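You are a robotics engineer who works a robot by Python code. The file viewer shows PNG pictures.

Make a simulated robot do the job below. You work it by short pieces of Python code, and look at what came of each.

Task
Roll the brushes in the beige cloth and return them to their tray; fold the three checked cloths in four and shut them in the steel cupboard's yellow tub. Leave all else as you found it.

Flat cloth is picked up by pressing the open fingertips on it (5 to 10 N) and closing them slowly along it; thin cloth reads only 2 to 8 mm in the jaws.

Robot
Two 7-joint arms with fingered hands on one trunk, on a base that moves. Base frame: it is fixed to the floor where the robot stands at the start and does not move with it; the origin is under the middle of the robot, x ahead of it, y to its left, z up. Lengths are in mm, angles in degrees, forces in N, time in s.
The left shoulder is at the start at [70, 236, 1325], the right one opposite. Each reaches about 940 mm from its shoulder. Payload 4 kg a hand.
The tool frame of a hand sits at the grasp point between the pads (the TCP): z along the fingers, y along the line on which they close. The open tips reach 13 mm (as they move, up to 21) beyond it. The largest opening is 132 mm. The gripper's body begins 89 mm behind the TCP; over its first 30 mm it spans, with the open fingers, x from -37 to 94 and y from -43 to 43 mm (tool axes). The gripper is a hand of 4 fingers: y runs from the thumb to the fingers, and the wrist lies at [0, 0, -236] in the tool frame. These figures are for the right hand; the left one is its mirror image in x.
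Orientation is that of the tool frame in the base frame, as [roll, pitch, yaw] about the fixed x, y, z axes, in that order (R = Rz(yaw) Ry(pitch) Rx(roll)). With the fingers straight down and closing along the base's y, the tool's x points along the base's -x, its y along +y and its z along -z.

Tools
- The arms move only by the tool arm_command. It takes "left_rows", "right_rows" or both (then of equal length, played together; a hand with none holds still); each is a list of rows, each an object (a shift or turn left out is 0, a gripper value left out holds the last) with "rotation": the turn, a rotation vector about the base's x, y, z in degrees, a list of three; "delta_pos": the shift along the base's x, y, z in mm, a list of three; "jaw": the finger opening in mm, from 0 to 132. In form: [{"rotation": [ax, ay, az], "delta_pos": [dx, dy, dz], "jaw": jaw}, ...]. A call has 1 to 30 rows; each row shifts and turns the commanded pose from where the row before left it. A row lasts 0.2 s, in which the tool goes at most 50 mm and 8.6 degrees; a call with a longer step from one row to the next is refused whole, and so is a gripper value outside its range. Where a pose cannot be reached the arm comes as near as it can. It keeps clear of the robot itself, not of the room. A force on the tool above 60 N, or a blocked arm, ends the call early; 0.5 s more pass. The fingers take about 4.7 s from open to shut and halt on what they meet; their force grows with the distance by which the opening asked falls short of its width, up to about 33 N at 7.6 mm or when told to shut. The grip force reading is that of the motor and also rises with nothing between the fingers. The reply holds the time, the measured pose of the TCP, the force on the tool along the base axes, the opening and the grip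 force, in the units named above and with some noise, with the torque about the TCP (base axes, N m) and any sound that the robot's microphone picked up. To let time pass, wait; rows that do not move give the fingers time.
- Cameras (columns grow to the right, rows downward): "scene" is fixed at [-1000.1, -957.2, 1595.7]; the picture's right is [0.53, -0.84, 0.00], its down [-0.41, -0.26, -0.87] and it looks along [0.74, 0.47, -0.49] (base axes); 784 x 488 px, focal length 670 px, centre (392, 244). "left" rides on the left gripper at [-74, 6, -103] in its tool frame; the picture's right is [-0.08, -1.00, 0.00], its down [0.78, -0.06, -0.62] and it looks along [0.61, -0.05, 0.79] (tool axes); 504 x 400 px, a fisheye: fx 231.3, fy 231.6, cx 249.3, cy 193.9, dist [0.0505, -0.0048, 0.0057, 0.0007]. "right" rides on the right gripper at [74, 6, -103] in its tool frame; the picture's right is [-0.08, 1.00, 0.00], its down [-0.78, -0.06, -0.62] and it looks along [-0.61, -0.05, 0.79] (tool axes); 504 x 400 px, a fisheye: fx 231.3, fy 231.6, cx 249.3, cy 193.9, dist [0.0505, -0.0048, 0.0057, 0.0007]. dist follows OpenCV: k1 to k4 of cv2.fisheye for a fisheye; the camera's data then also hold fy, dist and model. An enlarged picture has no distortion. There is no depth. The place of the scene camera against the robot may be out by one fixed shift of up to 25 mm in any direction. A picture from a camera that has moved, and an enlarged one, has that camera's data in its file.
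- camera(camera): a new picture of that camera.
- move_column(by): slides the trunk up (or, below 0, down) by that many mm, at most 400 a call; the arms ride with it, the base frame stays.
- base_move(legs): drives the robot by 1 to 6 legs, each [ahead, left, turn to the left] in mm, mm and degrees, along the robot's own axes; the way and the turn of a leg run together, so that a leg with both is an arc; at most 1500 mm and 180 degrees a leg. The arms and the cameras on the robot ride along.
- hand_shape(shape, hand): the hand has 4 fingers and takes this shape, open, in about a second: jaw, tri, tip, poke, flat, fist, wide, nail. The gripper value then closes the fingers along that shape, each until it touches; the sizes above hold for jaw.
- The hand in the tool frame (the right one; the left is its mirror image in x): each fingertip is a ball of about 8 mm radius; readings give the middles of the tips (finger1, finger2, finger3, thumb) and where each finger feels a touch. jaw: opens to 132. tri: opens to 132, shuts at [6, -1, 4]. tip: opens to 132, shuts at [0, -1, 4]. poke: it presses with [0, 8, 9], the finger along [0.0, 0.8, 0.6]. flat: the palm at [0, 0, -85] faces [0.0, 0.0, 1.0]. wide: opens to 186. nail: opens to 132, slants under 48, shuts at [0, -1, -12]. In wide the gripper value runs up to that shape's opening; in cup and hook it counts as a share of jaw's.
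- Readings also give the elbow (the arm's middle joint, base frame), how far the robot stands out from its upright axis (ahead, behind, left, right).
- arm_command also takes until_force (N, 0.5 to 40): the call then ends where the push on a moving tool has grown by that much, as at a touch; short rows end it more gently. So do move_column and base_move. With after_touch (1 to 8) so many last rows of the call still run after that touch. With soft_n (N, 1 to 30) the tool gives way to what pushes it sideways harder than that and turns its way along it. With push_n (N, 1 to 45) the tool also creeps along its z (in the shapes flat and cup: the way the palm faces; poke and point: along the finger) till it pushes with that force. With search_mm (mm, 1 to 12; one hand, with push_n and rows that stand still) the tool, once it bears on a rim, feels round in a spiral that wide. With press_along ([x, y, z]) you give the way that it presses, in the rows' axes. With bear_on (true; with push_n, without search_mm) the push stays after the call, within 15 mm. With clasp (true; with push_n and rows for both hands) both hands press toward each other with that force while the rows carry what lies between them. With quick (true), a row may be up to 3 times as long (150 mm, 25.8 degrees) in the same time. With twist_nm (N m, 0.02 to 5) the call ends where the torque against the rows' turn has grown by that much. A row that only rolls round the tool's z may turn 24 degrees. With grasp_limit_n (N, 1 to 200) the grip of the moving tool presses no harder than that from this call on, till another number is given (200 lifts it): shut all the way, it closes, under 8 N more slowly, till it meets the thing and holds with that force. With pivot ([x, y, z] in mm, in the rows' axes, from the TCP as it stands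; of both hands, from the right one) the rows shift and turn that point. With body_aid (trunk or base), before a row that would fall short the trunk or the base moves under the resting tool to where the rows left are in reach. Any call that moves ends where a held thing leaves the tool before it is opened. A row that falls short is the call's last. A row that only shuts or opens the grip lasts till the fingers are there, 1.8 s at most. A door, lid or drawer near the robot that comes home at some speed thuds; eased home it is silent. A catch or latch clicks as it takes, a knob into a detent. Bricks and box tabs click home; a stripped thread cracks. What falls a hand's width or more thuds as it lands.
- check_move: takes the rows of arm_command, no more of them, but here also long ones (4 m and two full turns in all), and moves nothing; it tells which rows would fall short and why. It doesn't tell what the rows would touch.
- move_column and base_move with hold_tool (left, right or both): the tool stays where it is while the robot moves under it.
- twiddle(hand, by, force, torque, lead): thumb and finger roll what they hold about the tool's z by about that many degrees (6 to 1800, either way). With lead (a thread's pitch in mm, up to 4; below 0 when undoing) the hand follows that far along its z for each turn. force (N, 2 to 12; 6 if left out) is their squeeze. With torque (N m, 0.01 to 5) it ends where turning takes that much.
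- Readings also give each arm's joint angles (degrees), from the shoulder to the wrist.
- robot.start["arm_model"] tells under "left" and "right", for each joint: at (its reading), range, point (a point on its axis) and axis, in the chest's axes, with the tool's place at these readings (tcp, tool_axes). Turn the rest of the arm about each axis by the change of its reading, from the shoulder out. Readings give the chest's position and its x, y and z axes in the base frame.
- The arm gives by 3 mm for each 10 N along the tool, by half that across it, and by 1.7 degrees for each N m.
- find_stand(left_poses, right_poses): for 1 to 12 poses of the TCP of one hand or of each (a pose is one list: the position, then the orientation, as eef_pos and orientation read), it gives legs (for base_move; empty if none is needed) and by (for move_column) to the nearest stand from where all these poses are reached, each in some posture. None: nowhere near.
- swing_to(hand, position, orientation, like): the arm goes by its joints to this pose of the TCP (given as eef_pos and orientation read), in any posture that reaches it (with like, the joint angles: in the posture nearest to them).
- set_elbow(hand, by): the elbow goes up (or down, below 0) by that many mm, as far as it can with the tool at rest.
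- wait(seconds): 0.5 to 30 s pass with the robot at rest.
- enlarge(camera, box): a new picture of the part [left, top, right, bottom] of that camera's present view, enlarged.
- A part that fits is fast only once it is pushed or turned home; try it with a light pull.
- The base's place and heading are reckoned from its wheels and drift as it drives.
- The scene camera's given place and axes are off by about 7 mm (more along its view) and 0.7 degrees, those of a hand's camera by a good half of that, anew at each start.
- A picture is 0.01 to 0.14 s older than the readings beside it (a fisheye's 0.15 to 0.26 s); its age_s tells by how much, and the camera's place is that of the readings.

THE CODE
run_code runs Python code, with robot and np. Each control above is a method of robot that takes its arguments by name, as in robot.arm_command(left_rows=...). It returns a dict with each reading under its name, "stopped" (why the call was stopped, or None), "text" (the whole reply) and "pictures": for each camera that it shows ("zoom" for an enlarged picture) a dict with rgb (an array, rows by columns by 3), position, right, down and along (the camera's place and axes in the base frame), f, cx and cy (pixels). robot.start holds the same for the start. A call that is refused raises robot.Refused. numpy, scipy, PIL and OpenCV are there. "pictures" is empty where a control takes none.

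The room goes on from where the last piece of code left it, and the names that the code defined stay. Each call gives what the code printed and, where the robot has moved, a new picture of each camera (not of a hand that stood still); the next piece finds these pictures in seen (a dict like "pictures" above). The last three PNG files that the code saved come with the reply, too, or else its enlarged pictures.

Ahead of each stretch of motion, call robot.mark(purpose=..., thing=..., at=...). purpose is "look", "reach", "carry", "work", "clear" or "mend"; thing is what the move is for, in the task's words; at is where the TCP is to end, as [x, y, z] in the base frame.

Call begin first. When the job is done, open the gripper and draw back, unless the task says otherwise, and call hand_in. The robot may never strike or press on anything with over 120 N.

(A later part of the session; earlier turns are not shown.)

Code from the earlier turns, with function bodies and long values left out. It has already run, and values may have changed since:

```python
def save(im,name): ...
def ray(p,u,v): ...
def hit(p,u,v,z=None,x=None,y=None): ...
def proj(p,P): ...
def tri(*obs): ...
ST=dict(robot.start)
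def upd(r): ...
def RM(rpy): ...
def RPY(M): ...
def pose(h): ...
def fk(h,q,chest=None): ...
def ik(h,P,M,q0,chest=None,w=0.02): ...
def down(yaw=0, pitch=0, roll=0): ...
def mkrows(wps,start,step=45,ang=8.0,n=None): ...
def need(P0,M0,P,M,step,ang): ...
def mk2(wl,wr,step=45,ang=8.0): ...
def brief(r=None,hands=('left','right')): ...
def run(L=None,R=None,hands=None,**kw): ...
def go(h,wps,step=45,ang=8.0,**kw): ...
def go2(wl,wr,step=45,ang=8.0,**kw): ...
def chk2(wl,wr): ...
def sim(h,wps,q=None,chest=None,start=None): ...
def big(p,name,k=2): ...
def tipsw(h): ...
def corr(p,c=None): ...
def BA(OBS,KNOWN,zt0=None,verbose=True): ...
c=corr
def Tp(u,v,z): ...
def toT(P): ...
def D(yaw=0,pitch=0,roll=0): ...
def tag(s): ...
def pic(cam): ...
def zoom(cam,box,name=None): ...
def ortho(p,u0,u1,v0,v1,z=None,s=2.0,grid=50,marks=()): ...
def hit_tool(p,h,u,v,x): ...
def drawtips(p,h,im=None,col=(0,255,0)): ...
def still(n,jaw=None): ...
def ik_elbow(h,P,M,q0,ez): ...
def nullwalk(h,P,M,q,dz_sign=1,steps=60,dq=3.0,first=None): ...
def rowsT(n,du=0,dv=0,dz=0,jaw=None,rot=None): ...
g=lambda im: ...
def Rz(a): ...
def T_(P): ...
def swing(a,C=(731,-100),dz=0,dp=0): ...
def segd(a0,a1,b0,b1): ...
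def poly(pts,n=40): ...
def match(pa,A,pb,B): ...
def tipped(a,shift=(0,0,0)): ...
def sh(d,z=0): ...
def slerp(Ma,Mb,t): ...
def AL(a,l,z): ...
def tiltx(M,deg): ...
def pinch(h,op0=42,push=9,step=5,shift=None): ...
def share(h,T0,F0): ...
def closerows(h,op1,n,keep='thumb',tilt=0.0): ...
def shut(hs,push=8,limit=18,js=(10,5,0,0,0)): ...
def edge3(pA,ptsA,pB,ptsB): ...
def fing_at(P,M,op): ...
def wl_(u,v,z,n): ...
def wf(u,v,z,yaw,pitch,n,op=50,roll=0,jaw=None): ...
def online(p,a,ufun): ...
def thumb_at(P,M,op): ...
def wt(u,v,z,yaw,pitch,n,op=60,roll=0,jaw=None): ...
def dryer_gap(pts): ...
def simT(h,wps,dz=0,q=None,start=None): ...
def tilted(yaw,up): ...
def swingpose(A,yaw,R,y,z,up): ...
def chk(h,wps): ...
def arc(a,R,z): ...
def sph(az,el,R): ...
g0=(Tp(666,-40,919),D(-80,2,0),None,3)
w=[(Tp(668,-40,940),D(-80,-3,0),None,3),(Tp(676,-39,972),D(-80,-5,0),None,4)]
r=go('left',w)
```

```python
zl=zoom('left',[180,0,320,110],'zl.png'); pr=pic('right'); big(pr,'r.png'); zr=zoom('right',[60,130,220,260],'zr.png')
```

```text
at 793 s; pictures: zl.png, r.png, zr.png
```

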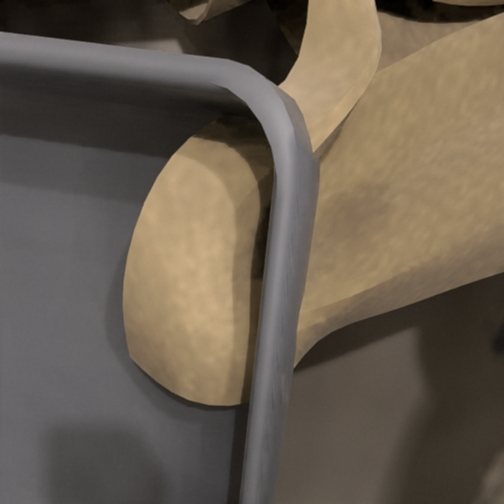

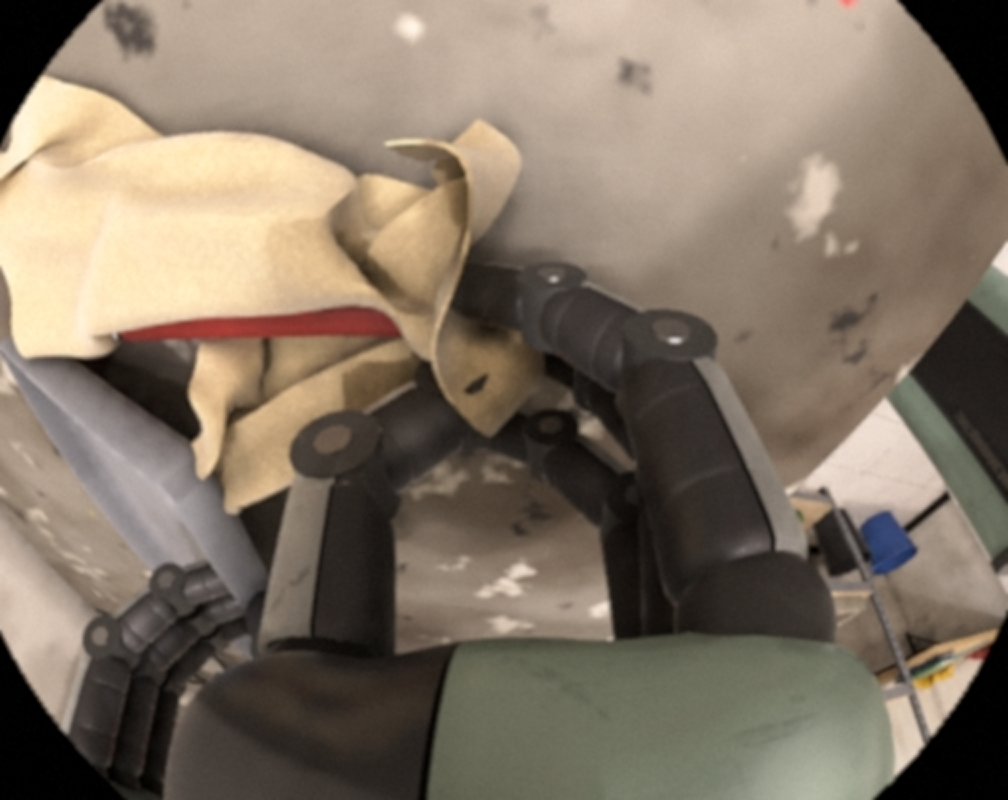

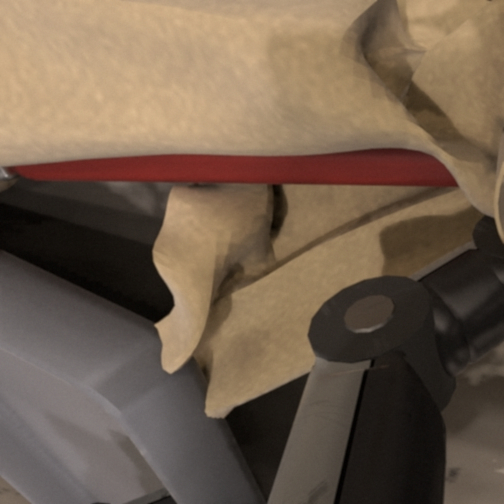

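```python
robot.mark(purpose='mend',thing='beige cloth',at=list(map(float,Tp(565,-170,922))))
w=[(Tp(565,-172,922),D(110,0,3),None,12)]
r=chk('right',w)
if 'every row' in r['text']:
    r=go('right',w,until_force=11); brief(r); print(T_(pose('right')[0]),ST['left_torque'])
    zl=zoom('left',[170,0,340,130],'zl.png'); zr=zoom('right',[60,130,220,260],'zr.png')
```

```text
every row is in reach
right fingertips at the last pose, as now bent (base frame): [[550.0, -260.0, 921.0], [528.0, -241.0, 913.0], [541.0, -215.0, 923.0], [539.0, -239.0, 920.0]]
r p [543.4, -238.2, 923.2] o [-178.9, 2.5, -77.1] F [7.5, 2.5, 3.4] op 0.0 g 20.2 q [78, 7, -114, 85, -61, -9, -32]
  > right joints allow a turn about the tool's z of: [220.0, -160.0]
  > stops so far: 1, the hardest at 64 N
l p [664.4, -120.8, 970.2] o [-174.8, -1.0, 92.3] F [-6.0, -3.2, -4.4] op 4.8 g 30.3 q [24, -7, -3, 81, -16, -111, 30]
r p [543.4, -238.2, 923.2] o [-178.9, 2.5, -77.1] F [7.5, 2.5, 3.4] op 0.0 g 20.2 q [78, 7, -114, 85, -61, -9, -32]
  > right joints allow a turn about the tool's z of: [220.0, -160.0]
  > stops so far: 1, the hardest at 64 N
[ 568.1 -171.2  923.2] [0.12, 0.24, -0.47]
at 796 s; pictures: scene, right, zl.png, zr.png
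```

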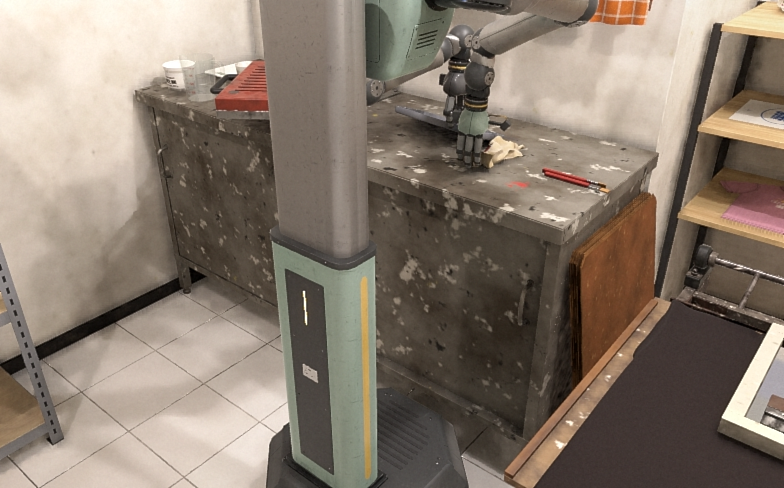

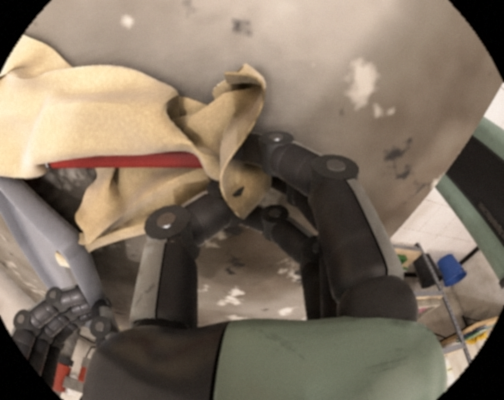

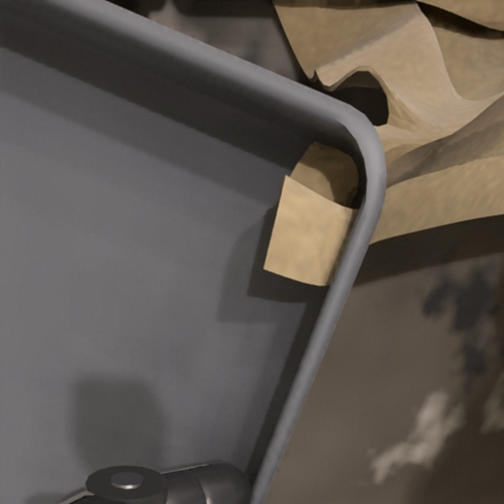

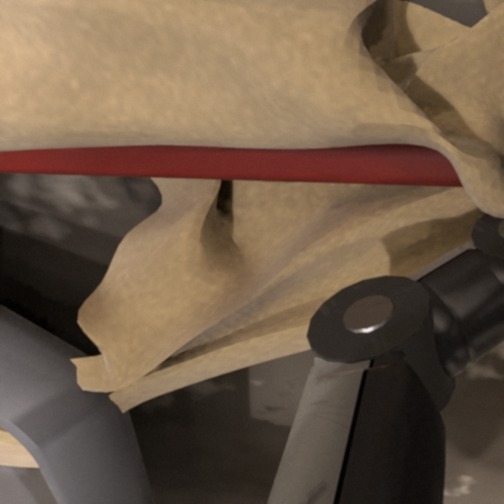

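```python
brief()
pl=pic('left'); big(pl,'l.png'); zs=zoom('scene',[380,85,550,191],'zs.png'); zr=zoom('right',[30,180,140,290],'zr.png')
```

```text
l p [664.4, -120.8, 970.2] o [-174.8, -1.0, 92.3] F [-6.0, -3.2, -4.4] op 4.8 g 30.3 q [24, -7, -3, 81, -16, -111, 30]
r p [543.4, -238.2, 923.2] o [-178.9, 2.5, -77.1] F [7.5, 2.5, 3.4] op 0.0 g 20.2 q [78, 7, -114, 85, -61, -9, -32]
at 798 s; pictures: l.png, zs.png, zr.png
```

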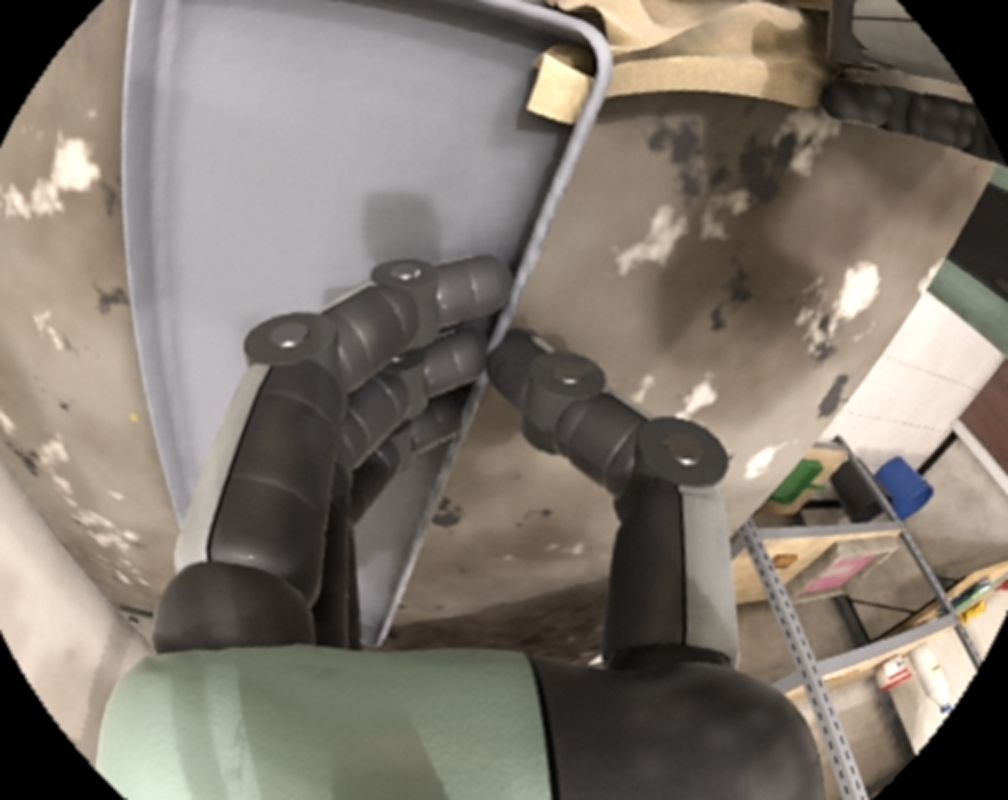

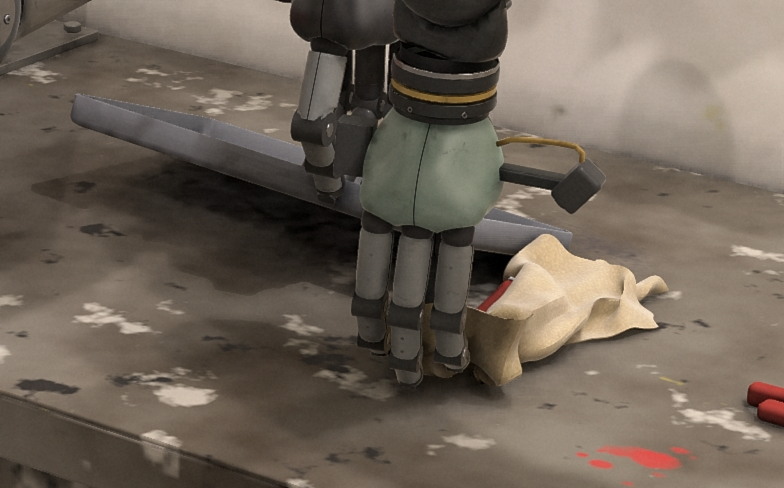

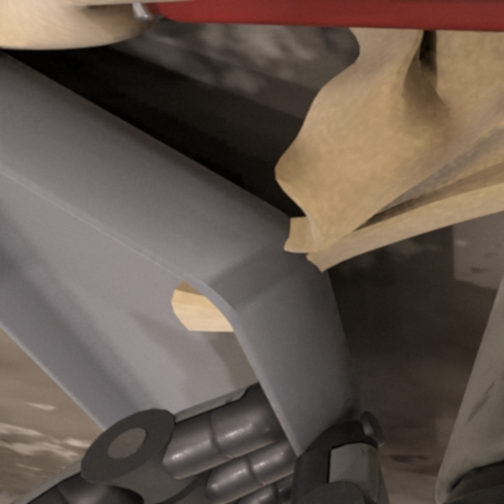

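```python
P,e=tri((c(pl),602/2,42/2),(c(zr),205,292)); print('rim corner',T_(P),e)
P,e=tri((c(pl),530/2,108/2),(c(zr),188,330)); print('V0',T_(P),e)
for z in (925,930,935,940): print(z,T_(hit(c(zr),318,266,z=z)))
print('pinch',T_(tipsw('right')[3]))
P,e=tri((c(pl),378/2,643/2),(c(zs),76,97)); print('nl rim',T_(P),e)
```

```text
rim corner [ 669.  -122.9  967.3] [1.6, 1.6]
V0 [ 679.4 -104.2  966.7] [2.1, 2.1]
925 [688.6 -57.5 925. ]
930 [683.5 -66.9 930. ]
935 [678.3 -76.3 935. ]
940 [673.2 -85.7 940. ]
pinch [ 568.9 -170.5  922.9]
nl rim [695.  183.6 971.7] [1.8, 1.8]
at 798 s; pictures: none, as the robot has not moved
```

```python
robot.mark(purpose='mend',thing='beige cloth',at=list(map(float,Tp(636,-128,1040))))
wl=[(Tp(672,-39,958),D(-80,-4,0),None,3),(Tp(668,-39,938),D(-80,-2,0),None,3),(Tp(666,-39,919.5),D(-80,0,0),None,4)]
wr=[(Tp(576,-160,942),D(108,0,4),None,3),(Tp(590,-146,980),D(104,0,7),None,3),(Tp(623,-128,998),D(100,0,10),None,4)]
r=chk2(wl+[(wl[-1][0],wl[-1][1],None,3)],wr+[(Tp(612,-130,1040),D(100,0,10),None,3)])
if 'every row' in r['text']:
    r=go2(wl,wr); brief(r); print(T_(pose('left')[0]),T_(pose('right')[0]))
    zl=zoom('left',[170,0,340,130],'zl.png'); zs=zoom('scene',[400,85,550,178],'zs.png')
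```

```text
every row is in reach
left fingertips at the last pose, as now bent (base frame): [[664.0, -140.0, 918.0], [666.0, -117.0, 917.0], [669.0, -93.0, 916.0], [651.0, -118.0, 919.0]]
right fingertips at the last pose, as now bent (base frame): [[595.0, -225.0, 1035.0], [577.0, -202.0, 1031.0], [594.0, -180.0, 1043.0], [589.0, -203.0, 1038.0]]
l p [658.8, -117.6, 921.7] o [180.0, 0.0, 94.1] F [0.8, -0.7, 0.9] op 5.0 g 29.1 q [18, -4, -5, 82, -15, -100, 32]
r p [600.2, -202.8, 996.3] o [-178.6, 10.0, -86.5] F [0.3, -0.5, -0.6] op 0.0 g 20.6 q [84, 7, -107, 81, -62, -1, -27]
  > left joints allow a turn about the tool's z of: [260.0, -150.0]
  > right joints allow a turn about the tool's z of: [180.0, -130.0]
  > stops so far: 1, the hardest at 64 N
l p [658.8, -117.6, 921.7] o [180.0, 0.0, 94.1] F [0.8, -0.7, 0.9] op 5.0 g 29.1 q [18, -4, -5, 82, -15, -100, 32]
r p [600.2, -202.8, 996.3] o [-178.6, 10.0, -86.5] F [0.3, -0.5, -0.6] op 0.0 g 20.6 q [84, 7, -107, 81, -62, -1, -27]
  > left joints allow a turn about the tool's z of: [260.0, -150.0]
  > right joints allow a turn about the tool's z of: [180.0, -130.0]
  > stops so far: 1, the hardest at 64 N
[668.2 -37.6 921.7] [ 620.2 -129.2  996.3]
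at 800 s; pictures: scene, right, left, zl.png, zs.png
```

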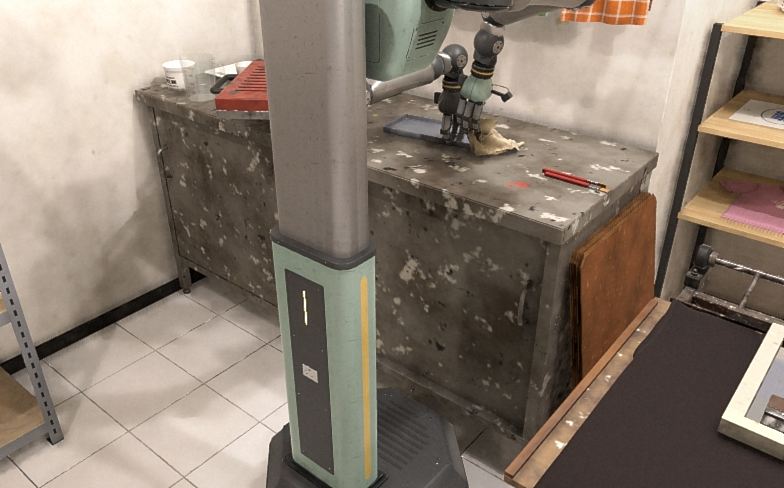

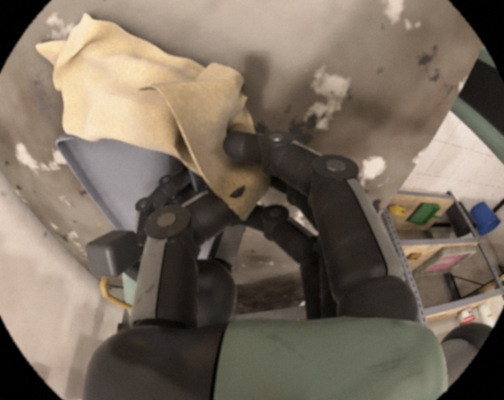

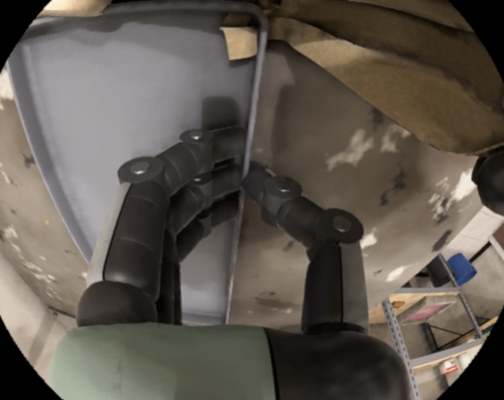

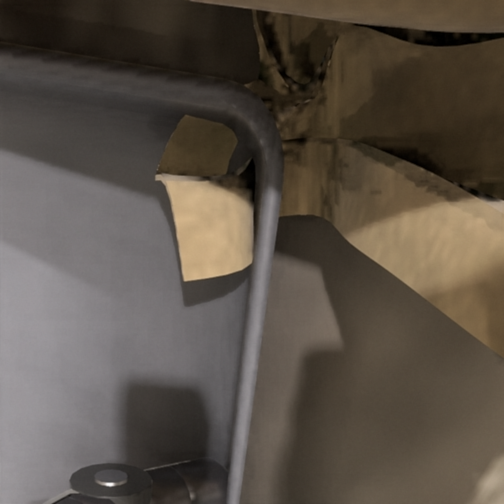

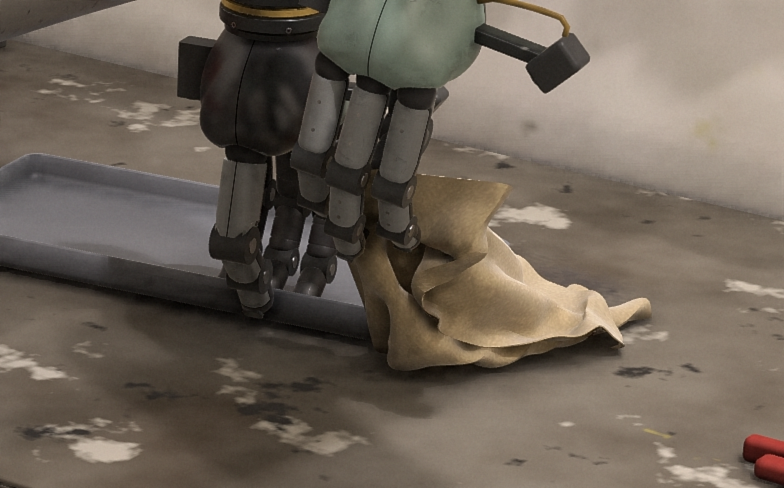

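```python
w=[(Tp(624,-130,1050),D(100,0,10),None,12)]
r=chk('right',w)
if 'every row' in r['text']:
    r=go('right',w,until_force=9); brief(r); print(T_(pose('right')[0]))
    zl=zoom('left',[190,0,320,100],'zl.png'); zs=zoom('scene',[400,85,550,178],'zs.png')
```

```text
every row is in reach
right fingertips at the last pose, as now bent (base frame): [[610.0, -226.0, 1047.0], [592.0, -203.0, 1042.0], [609.0, -181.0, 1055.0], [603.0, -204.0, 1049.0]]
STOPPED: stopped in row 10 (right hand): the force on the tool changed by as much as was asked; the commanded pose now lies on the row's line, as far along as the tool got
r p [603.1, -203.3, 1027.7] o [-178.5, 9.7, -86.6] F [2.8, 0.5, -5.0] op 0.0 g 20.4 q [86, 8, -105, 83, -65, 1, -25]
  > right joints allow a turn about the tool's z of: [180.0, -130.0]
  > stops so far: 1, the hardest at 64 N
  > stopped in row 10 (right hand): the force on the tool changed by as much as was asked; the commanded pose now lies on the row's line, as far along as the tool got
STOPPED: stopped in row 10 (right hand): the force on the tool changed by as much as was asked; the commanded pose now lies on the row's line, as far along as the tool got
l p [657.9, -117.3, 926.8] o [-179.9, 0.0, 93.9] F [-1.2, -0.7, 3.8] op 5.2 g 30.2 q [18, -5, -5, 83, -15, -101, 32]
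r p [603.1, -203.3, 1027.7] o [-178.5, 9.7, -86.6] F [2.8, 0.5, -5.0] op 0.0 g 20.4 q [86, 8, -105, 83, -65, 1, -25]
  > right joints allow a turn about the tool's z of: [180.0, -130.0]
  > stops so far: 1, the hardest at 64 N
  > stopped in row 10 (right hand): the force on the tool changed by as much as was asked; the commanded pose now lies on the row's line, as far along as the tool got
[ 623.2 -129.4 1027.7]
at 803 s; pictures: scene, right, left, zl.png, zs.png
```

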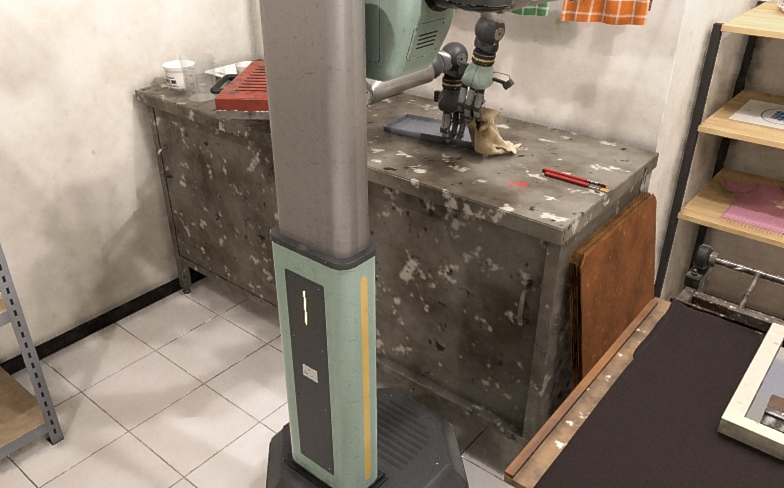

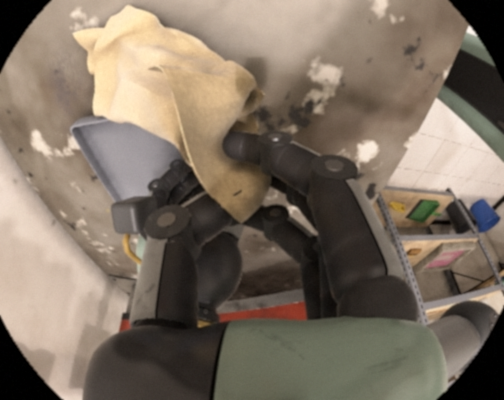

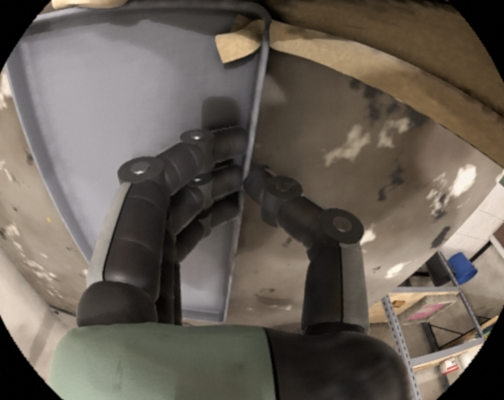

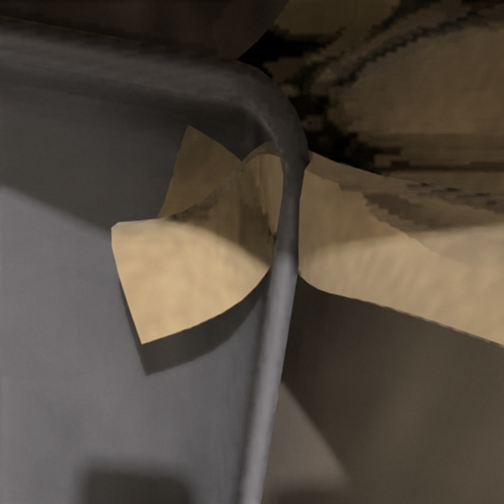

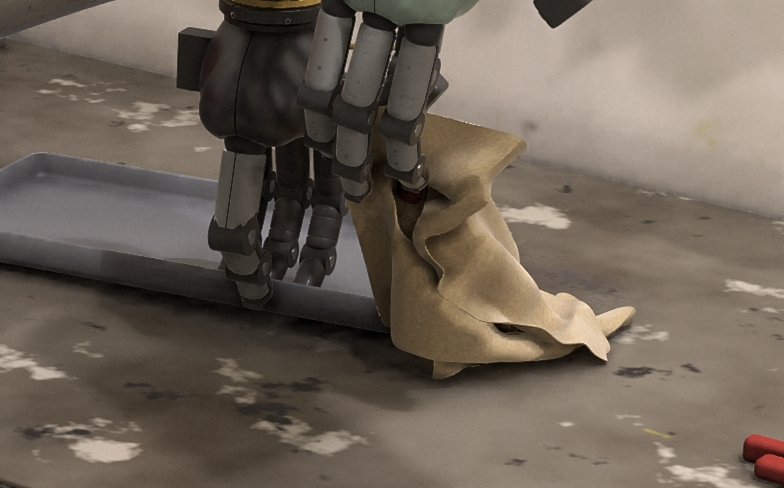

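```python
PL,ML=pose('left')
r=run(L=[dict(delta_pos=[0,0,-3.0],rotation=[0,0,0]) for _ in range(4)]); brief(None); print(T_(pose('left')[0]))
zl=zoom('left',[190,0,320,100],'zl0.png')
F=np.linalg.norm(ST['right_wrist_force']); print('F',F)
r=go('right',[(Tp(626,-130,1062),D(100,0,10),None,12)],until_force=max(3,17-F)); brief(r); print(T_(pose('right')[0]),T_(pose('left')[0]))
zl=zoom('left',[190,0,320,100],'zl.png'); zs=zoom('scene',[400,85,550,178],'zs.png')
```

```text
l p [657.8, -118.1, 919.4] o [180.0, -0.1, 93.9] F [-5.7, -1.1, 14.0] op 5.5 g 29.8 q [18, -4, -6, 82, -15, -100, 32]
  > left joints allow a turn about the tool's z of: [260.0, -140.0]
  > stops so far: 1, the hardest at 64 N
l p [657.8, -118.1, 919.4] o [180.0, -0.1, 93.9] F [-5.7, -1.1, 14.0] op 5.5 g 29.8 q [18, -4, -6, 82, -15, -100, 32]
r p [603.1, -204.4, 1024.5] o [-178.4, 9.6, -86.7] F [5.9, 0.4, -12.1] op 0.0 g 20.0 q [86, 8, -105, 83, -65, 0, -25]
[667.2 -38.2 919.4]
F 13.467739231214718
STOPPED: stopped in row 3 (right hand): the force on the tool changed by as much as was asked; the commanded pose now lies on the row's line, as far along as the tool got
r p [602.9, -204.0, 1027.6] o [-178.3, 9.5, -86.7] F [2.0, -0.1, -3.6] op 0.0 g 20.6 q [86, 8, -105, 83, -65, 0, -25]
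  > right joints allow a turn about the tool's z of: [180.0, -130.0]
  > stops so far: 1, the hardest at 64 N
  > stopped in row 3 (right hand): the force on the tool changed by as much as was asked; the commanded pose now lies on the row's line, as far along as the tool got
STOPPED: stopped in row 3 (right hand): the force on the tool changed by as much as was asked; the commanded pose now lies on the row's line, as far along as the tool got
l p [657.6, -117.9, 921.4] o [-179.9, -0.2, 94.1] F [-1.7, -0.6, 3.2] op 5.5 g 30.1 q [18, -4, -6, 82, -15, -100, 32]
r p [602.9, -204.0, 1027.6] o [-178.3, 9.5, -86.7] F [2.0, -0.1, -3.6] op 0.0 g 20.6 q [86, 8, -105, 83, -65, 0, -25]
  > right joints allow a turn about the tool's z of: [180.0, -130.0]
  > stops so far: 1, the hardest at 64 N
  > stopped in row 3 (right hand): the force on the tool changed by as much as was asked; the commanded pose now lies on the row's line, as far along as the tool got
[ 623.  -130.1 1027.6] [667.  -38.  921.4]
at 805 s; pictures: scene, left, zl0.png, zl.png, zs.png
```

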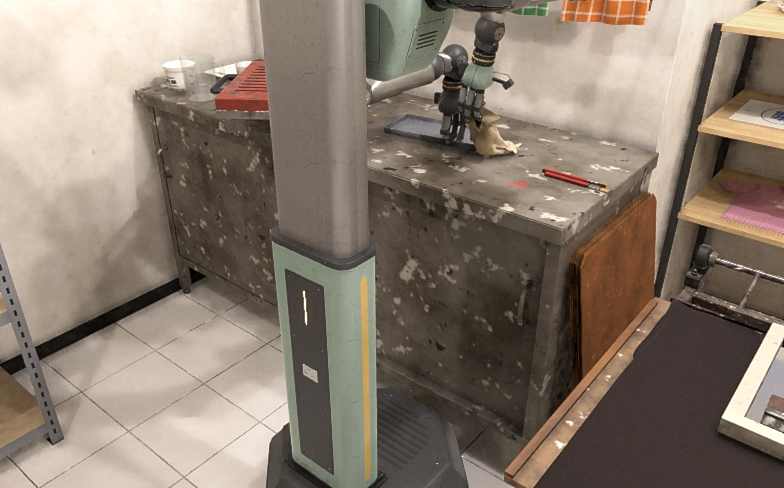

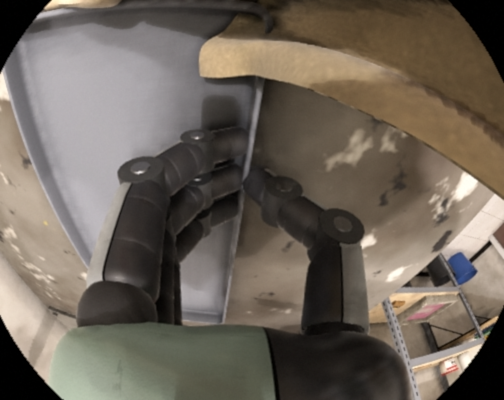

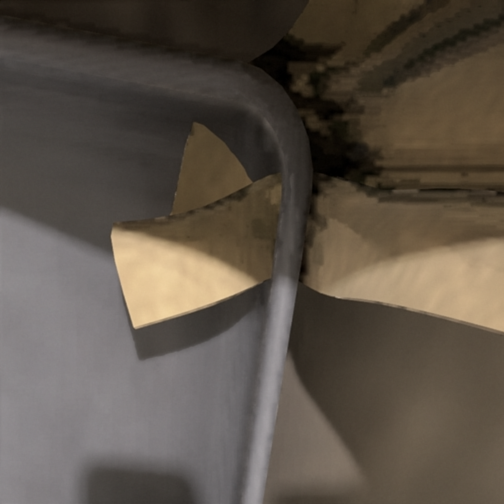

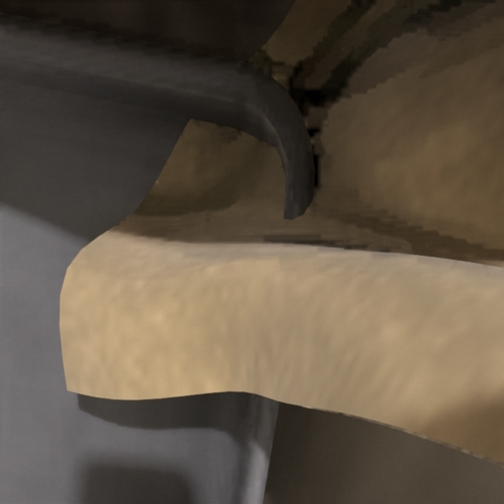

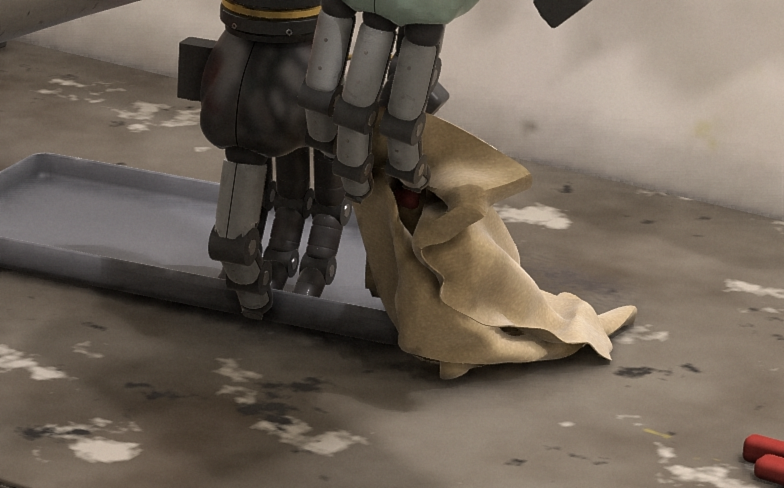

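```python
r=go('right',[(Tp(628,-130,1075),D(100,0,10),None,12)],until_force=13); brief(r); print(T_(pose('right')[0]),T_(pose('left')[0]))
zl=zoom('left',[180,0,330,110],'zl.png'); zs=zoom('scene',[400,75,560,175],'zs.png')
```

```text
r p [605.8, -203.6, 1076.9] o [-178.1, 10.2, -86.7] F [0.0, 0.1, -0.5] op 0.0 g 20.5 q [90, 10, -101, 87, -68, 3, -23]
  > right joints allow a turn about the tool's z of: [200.0, -170.0]
  > stops so far: 1, the hardest at 64 N
l p [657.9, -117.3, 920.0] o [-180.0, -0.3, 93.9] F [1.5, -1.0, -1.0] op 5.8 g 30.1 q [18, -4, -6, 82, -15, -100, 32]
r p [605.8, -203.6, 1076.9] o [-178.1, 10.2, -86.7] F [0.0, 0.1, -0.5] op 0.0 g 20.5 q [90, 10, -101, 87, -68, 3, -23]
  > right joints allow a turn about the tool's z of: [200.0, -170.0]
  > stops so far: 1, the hardest at 64 N
[ 625.9 -129.3 1076.9] [667.2 -37.4 920. ]
at 809 s; pictures: scene, right, zl.png, zs.png
```

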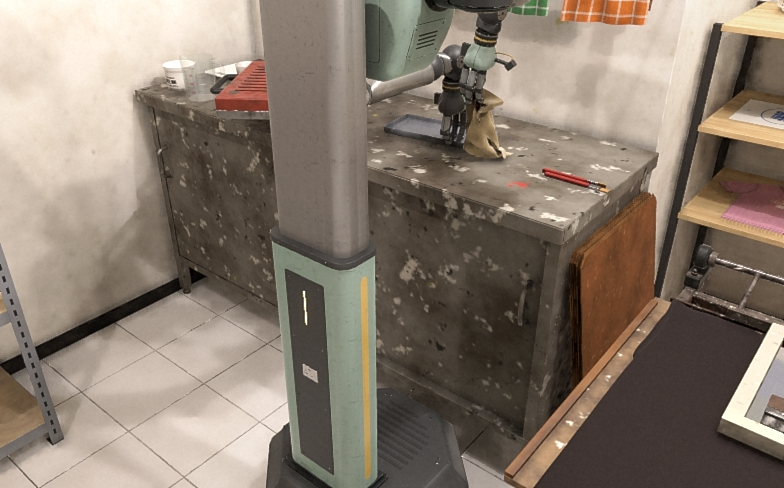

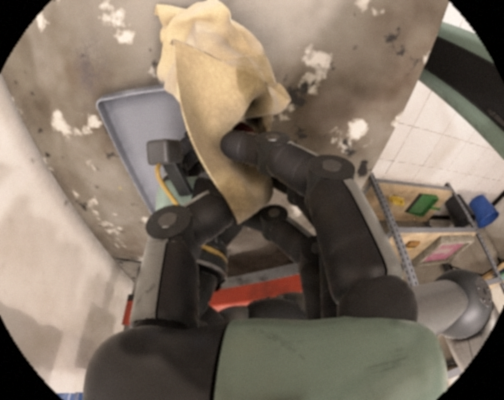

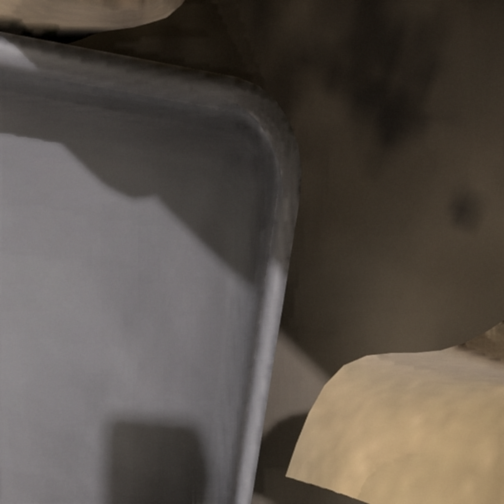

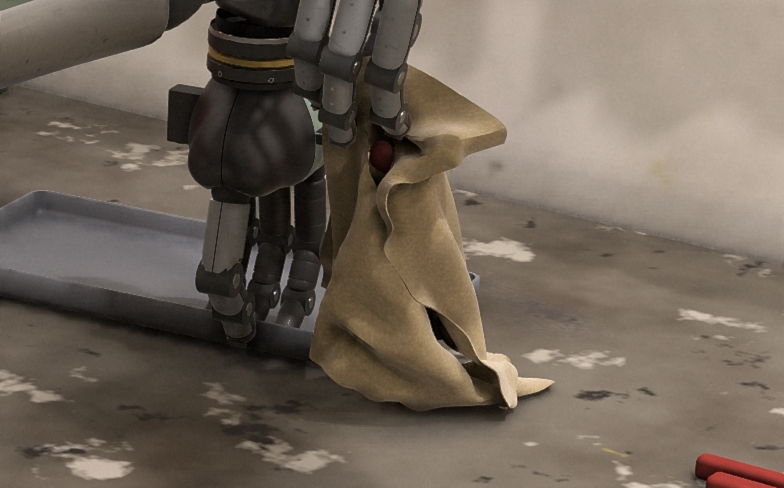

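```python
zs=zoom('scene',[445,85,535,170],'zs.png'); zr=zoom('right',[130,0,330,200],'zr.png'); pl=pic('left'); big(pl,'l.png')
print(T_(tipsw('right')[3]))
```

```text
[ 626.9 -129.1 1076.4]
at 809 s; pictures: zs.png, zr.png, l.png
```

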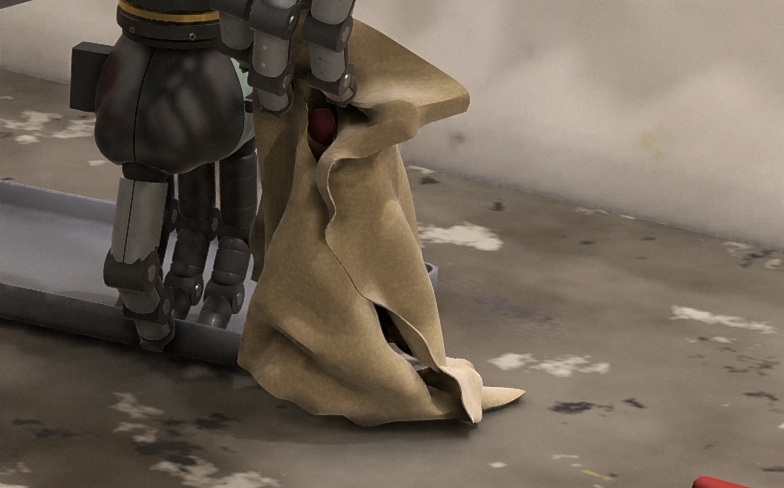

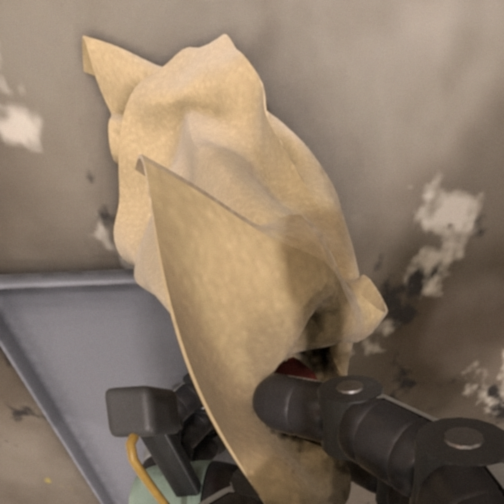

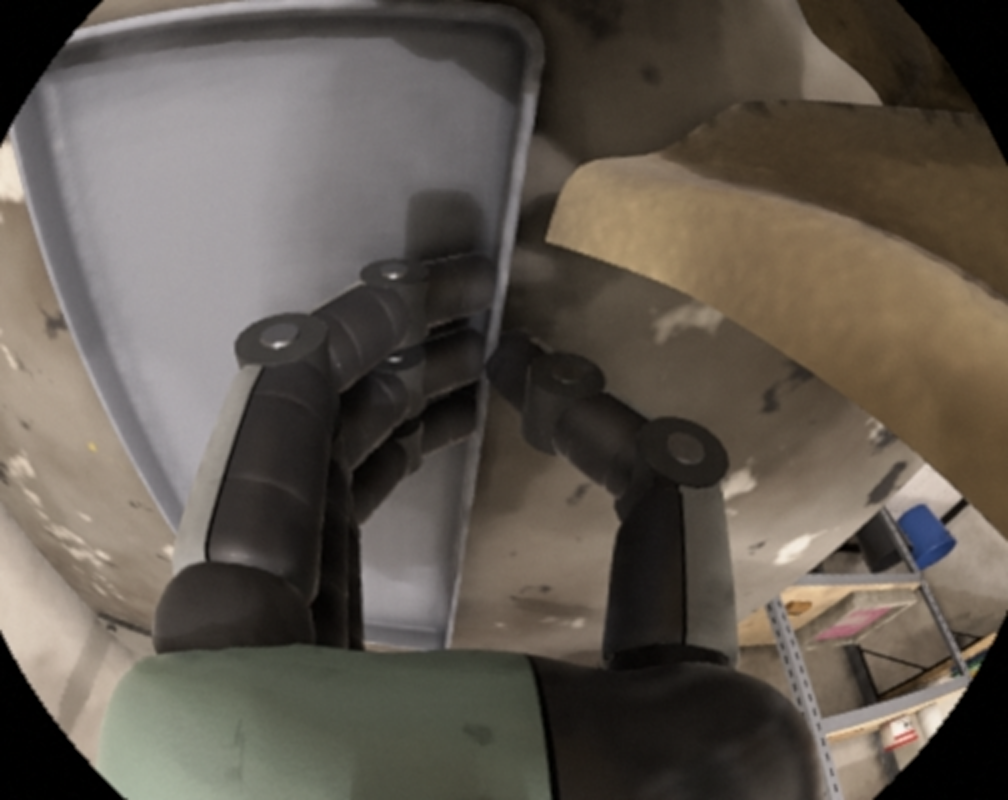

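```python
robot.mark(purpose='mend',thing='beige cloth',at=list(map(float,Tp(600,-215,1135))))
w=[(Tp(615,-170,1095),D(98,3,12),None,5),(Tp(600,-215,1135),D(95,6,14),None,6)]
r=chk('right',w)
if 'every row' in r['text']:
    r=go('right',w); brief(r,('right',)); print(T_(pose('right')[0]))
    zs=zoom('scene',[440,65,560,175],'zs.png')
```

```text
every row is in reach
right fingertips at the last pose, as now bent (base frame): [[577.0, -308.0, 1130.0], [559.0, -283.0, 1126.0], [578.0, -263.0, 1141.0], [570.0, -285.0, 1134.0]]
r p [570.1, -285.4, 1134.3] o [-173.0, 13.2, -90.5] F [0.0, 0.0, -0.3] op 0.0 g 20.1 q [94, 29, -96, 111, -70, -2, -14]
  > right joints allow a turn about the tool's z of: [190.0, -170.0]
  > stops so far: 1, the hardest at 64 N
r p [570.1, -285.4, 1134.3] o [-173.0, 13.2, -90.5] F [0.0, 0.0, -0.3] op 0.0 g 20.1 q [94, 29, -96, 111, -70, -2, -14]
  > right joints allow a turn about the tool's z of: [190.0, -170.0]
  > stops so far: 1, the hardest at 64 N
[ 600.3 -214.8 1134.3]
at 812 s; pictures: scene, right, zs.png
```

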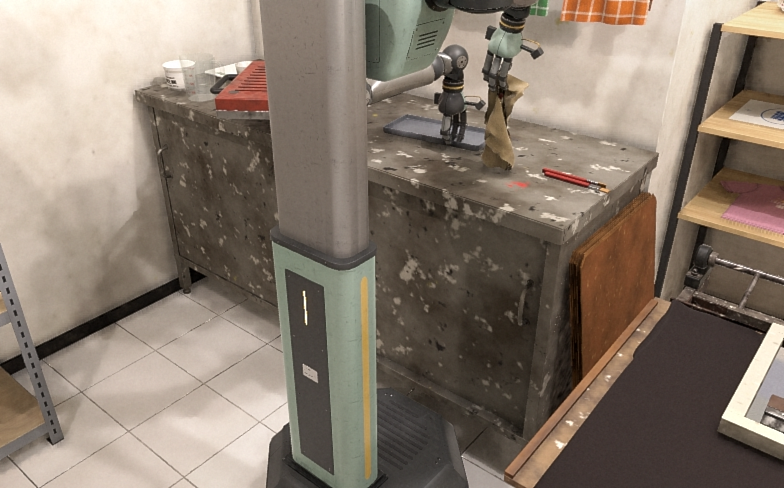

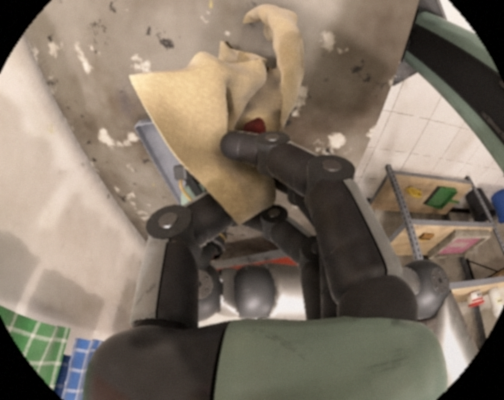

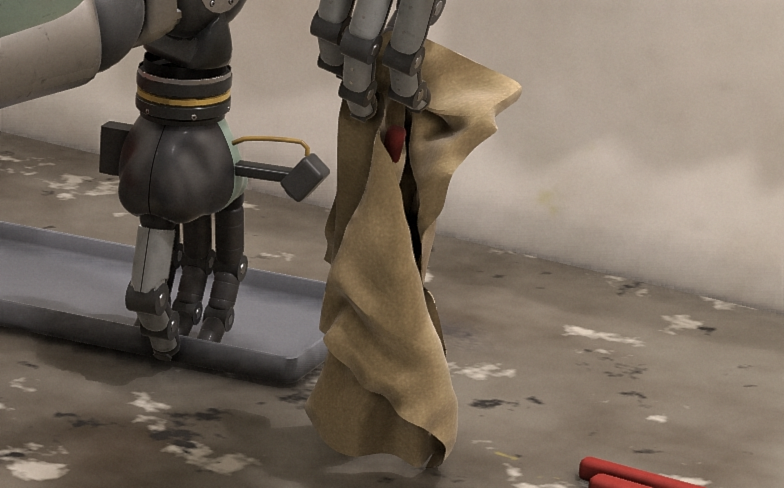

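```python
w=[(Tp(667,-37,921),D(-80,0,0),28,2),(Tp(664,-35,965),D(-88,0,-3),50,3),(Tp(640,-45,1005),D(-170,3,-28),80,11),(Tp(610,-75,1015),D(-265,5,-52),90,13)]
r=chk('left',w); print(simT('left',w,0) if 'simT' in globals() else '')
```

```text
left hand would fall short: row 3, 4 (row 3: the arm would meet the robot's body; short by 3.0 mm and 5.0 degrees; another posture of the arm reaches the last pose; with body_aid the robot looks for a place from which the rows are in reach)
left fingertips at the last pose, as now bent (base frame): [[592.0, -135.0, 995.0], [590.0, -149.0, 1013.0], [587.0, -163.0, 1031.0], [604.0, -149.0, 1015.0]]
[667. -37. 921.] [  18.   -4.   -5.   82.  -15. -100.   32.] 0.0 0.0 elbow [ 315.   23. 1127.] [223, 172]
[664. -35. 965.] [  18.   -8.    1.   88.  -19. -107.   22.] 0.0 0.0 elbow [ 315.    3. 1130.] [235, 189]
[ 640.  -45. 1005.] [  17.  -21.   19.   99.    8. -113. -101.] 0.0 0.0 elbow [ 301.  -61. 1141.] [290, 188]
[ 610.  -75. 1015.] [   9.  -21.    2.  110.    6. -113. -170.] 44.6 30.7 elbow [ 258.  -70. 1131.] [321, 242]
[   8.58594146  -21.            2.42149791  109.74143034    6.34393341
 -113.         -170.        ]
at 814 s; pictures: scene
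```

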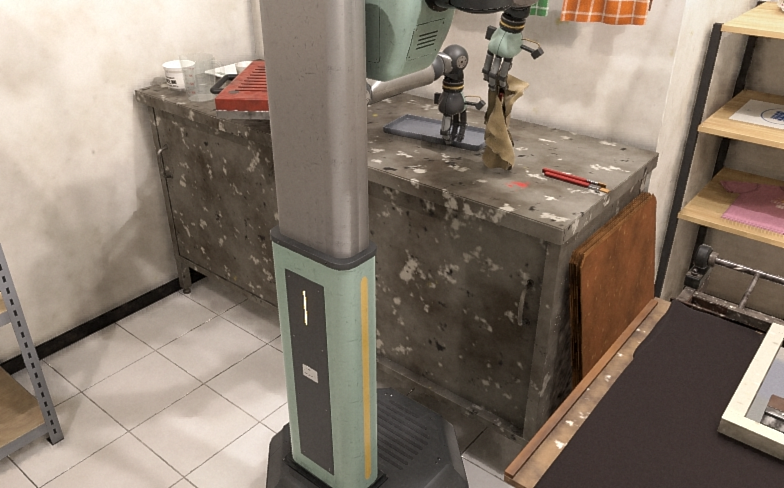

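```python
robot.mark(purpose='mend',thing='brush',at=list(map(float,Tp(562,-300,948))))
wl=[(Tp(667,-37,920.5),D(-80,0,0),26,4),(Tp(667,-33,950),D(-80,0,0),36,4),(Tp(655,-40,975),D(-82,5,0),45,5),(Tp(620,-90,985),D(-88,10,0),50,6)]
wr=[(Tp(588,-165,1150),D(110,6,14),None,4),(Tp(584,-170,1110),D(122,5,15),None,4),(Tp(574,-240,1035),D(125,3,20),None,5),(Tp(562,-305,950),D(125,0,25),None,6)]
r=chk2(wl,wr)
if 'every row' in r['text']:
    r=go2(wl,wr); brief(r); print(T_(pose('left')[0]),T_(pose('right')[0]))
    pl=pic('left'); pr=pic('right'); zs=zoom('scene',[420,100,560,187],'zs.png'); big(pl,'l.png')
```

```text
every row is in reach
left fingertips at the last pose, as now bent (base frame): [[609.0, -187.0, 984.0], [612.0, -165.0, 984.0], [615.0, -142.0, 984.0], [598.0, -163.0, 984.0]]
right fingertips at the last pose, as now bent (base frame): [[539.0, -385.0, 943.0], [511.0, -372.0, 940.0], [517.0, -348.0, 960.0], [521.0, -370.0, 950.0]]
l p [604.5, -164.3, 985.9] o [169.9, 0.6, 84.8] F [1.4, -1.0, -0.4] op 50.0 g 0.1 q [8, -4, -15, 104, -18, -104, 34]
r p [521.4, -369.7, 950.4] o [-165.0, 20.3, -59.4] F [0.5, -0.3, 0.4] op 0.0 g 19.9 q [75, 46, -110, 104, -42, -2, -73]
  > left joints allow a turn about the tool's z of: [50.0, -190.0]
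  > right joints allow a turn about the tool's z of: [260.0, -110.0]
  > stops so far: 1, the hardest at 64 N
l p [604.5, -164.3, 985.9] o [169.9, 0.6, 84.8] F [1.4, -1.0, -0.4] op 50.0 g 0.1 q [8, -4, -15, 104, -18, -104, 34]
r p [521.4, -369.7, 950.4] o [-165.0, 20.3, -59.4] F [0.5, -0.3, 0.4] op 0.0 g 19.9 q [75, 46, -110, 104, -42, -2, -73]
  > left joints allow a turn about the tool's z of: [50.0, -190.0]
  > right joints allow a turn about the tool's z of: [260.0, -110.0]
  > stops so far: 1, the hardest at 64 N
[619.9 -90.5 985.9] [ 562.  -304.4  950.4]
at 819 s; pictures: scene, right, left, zs.png, l.png
```

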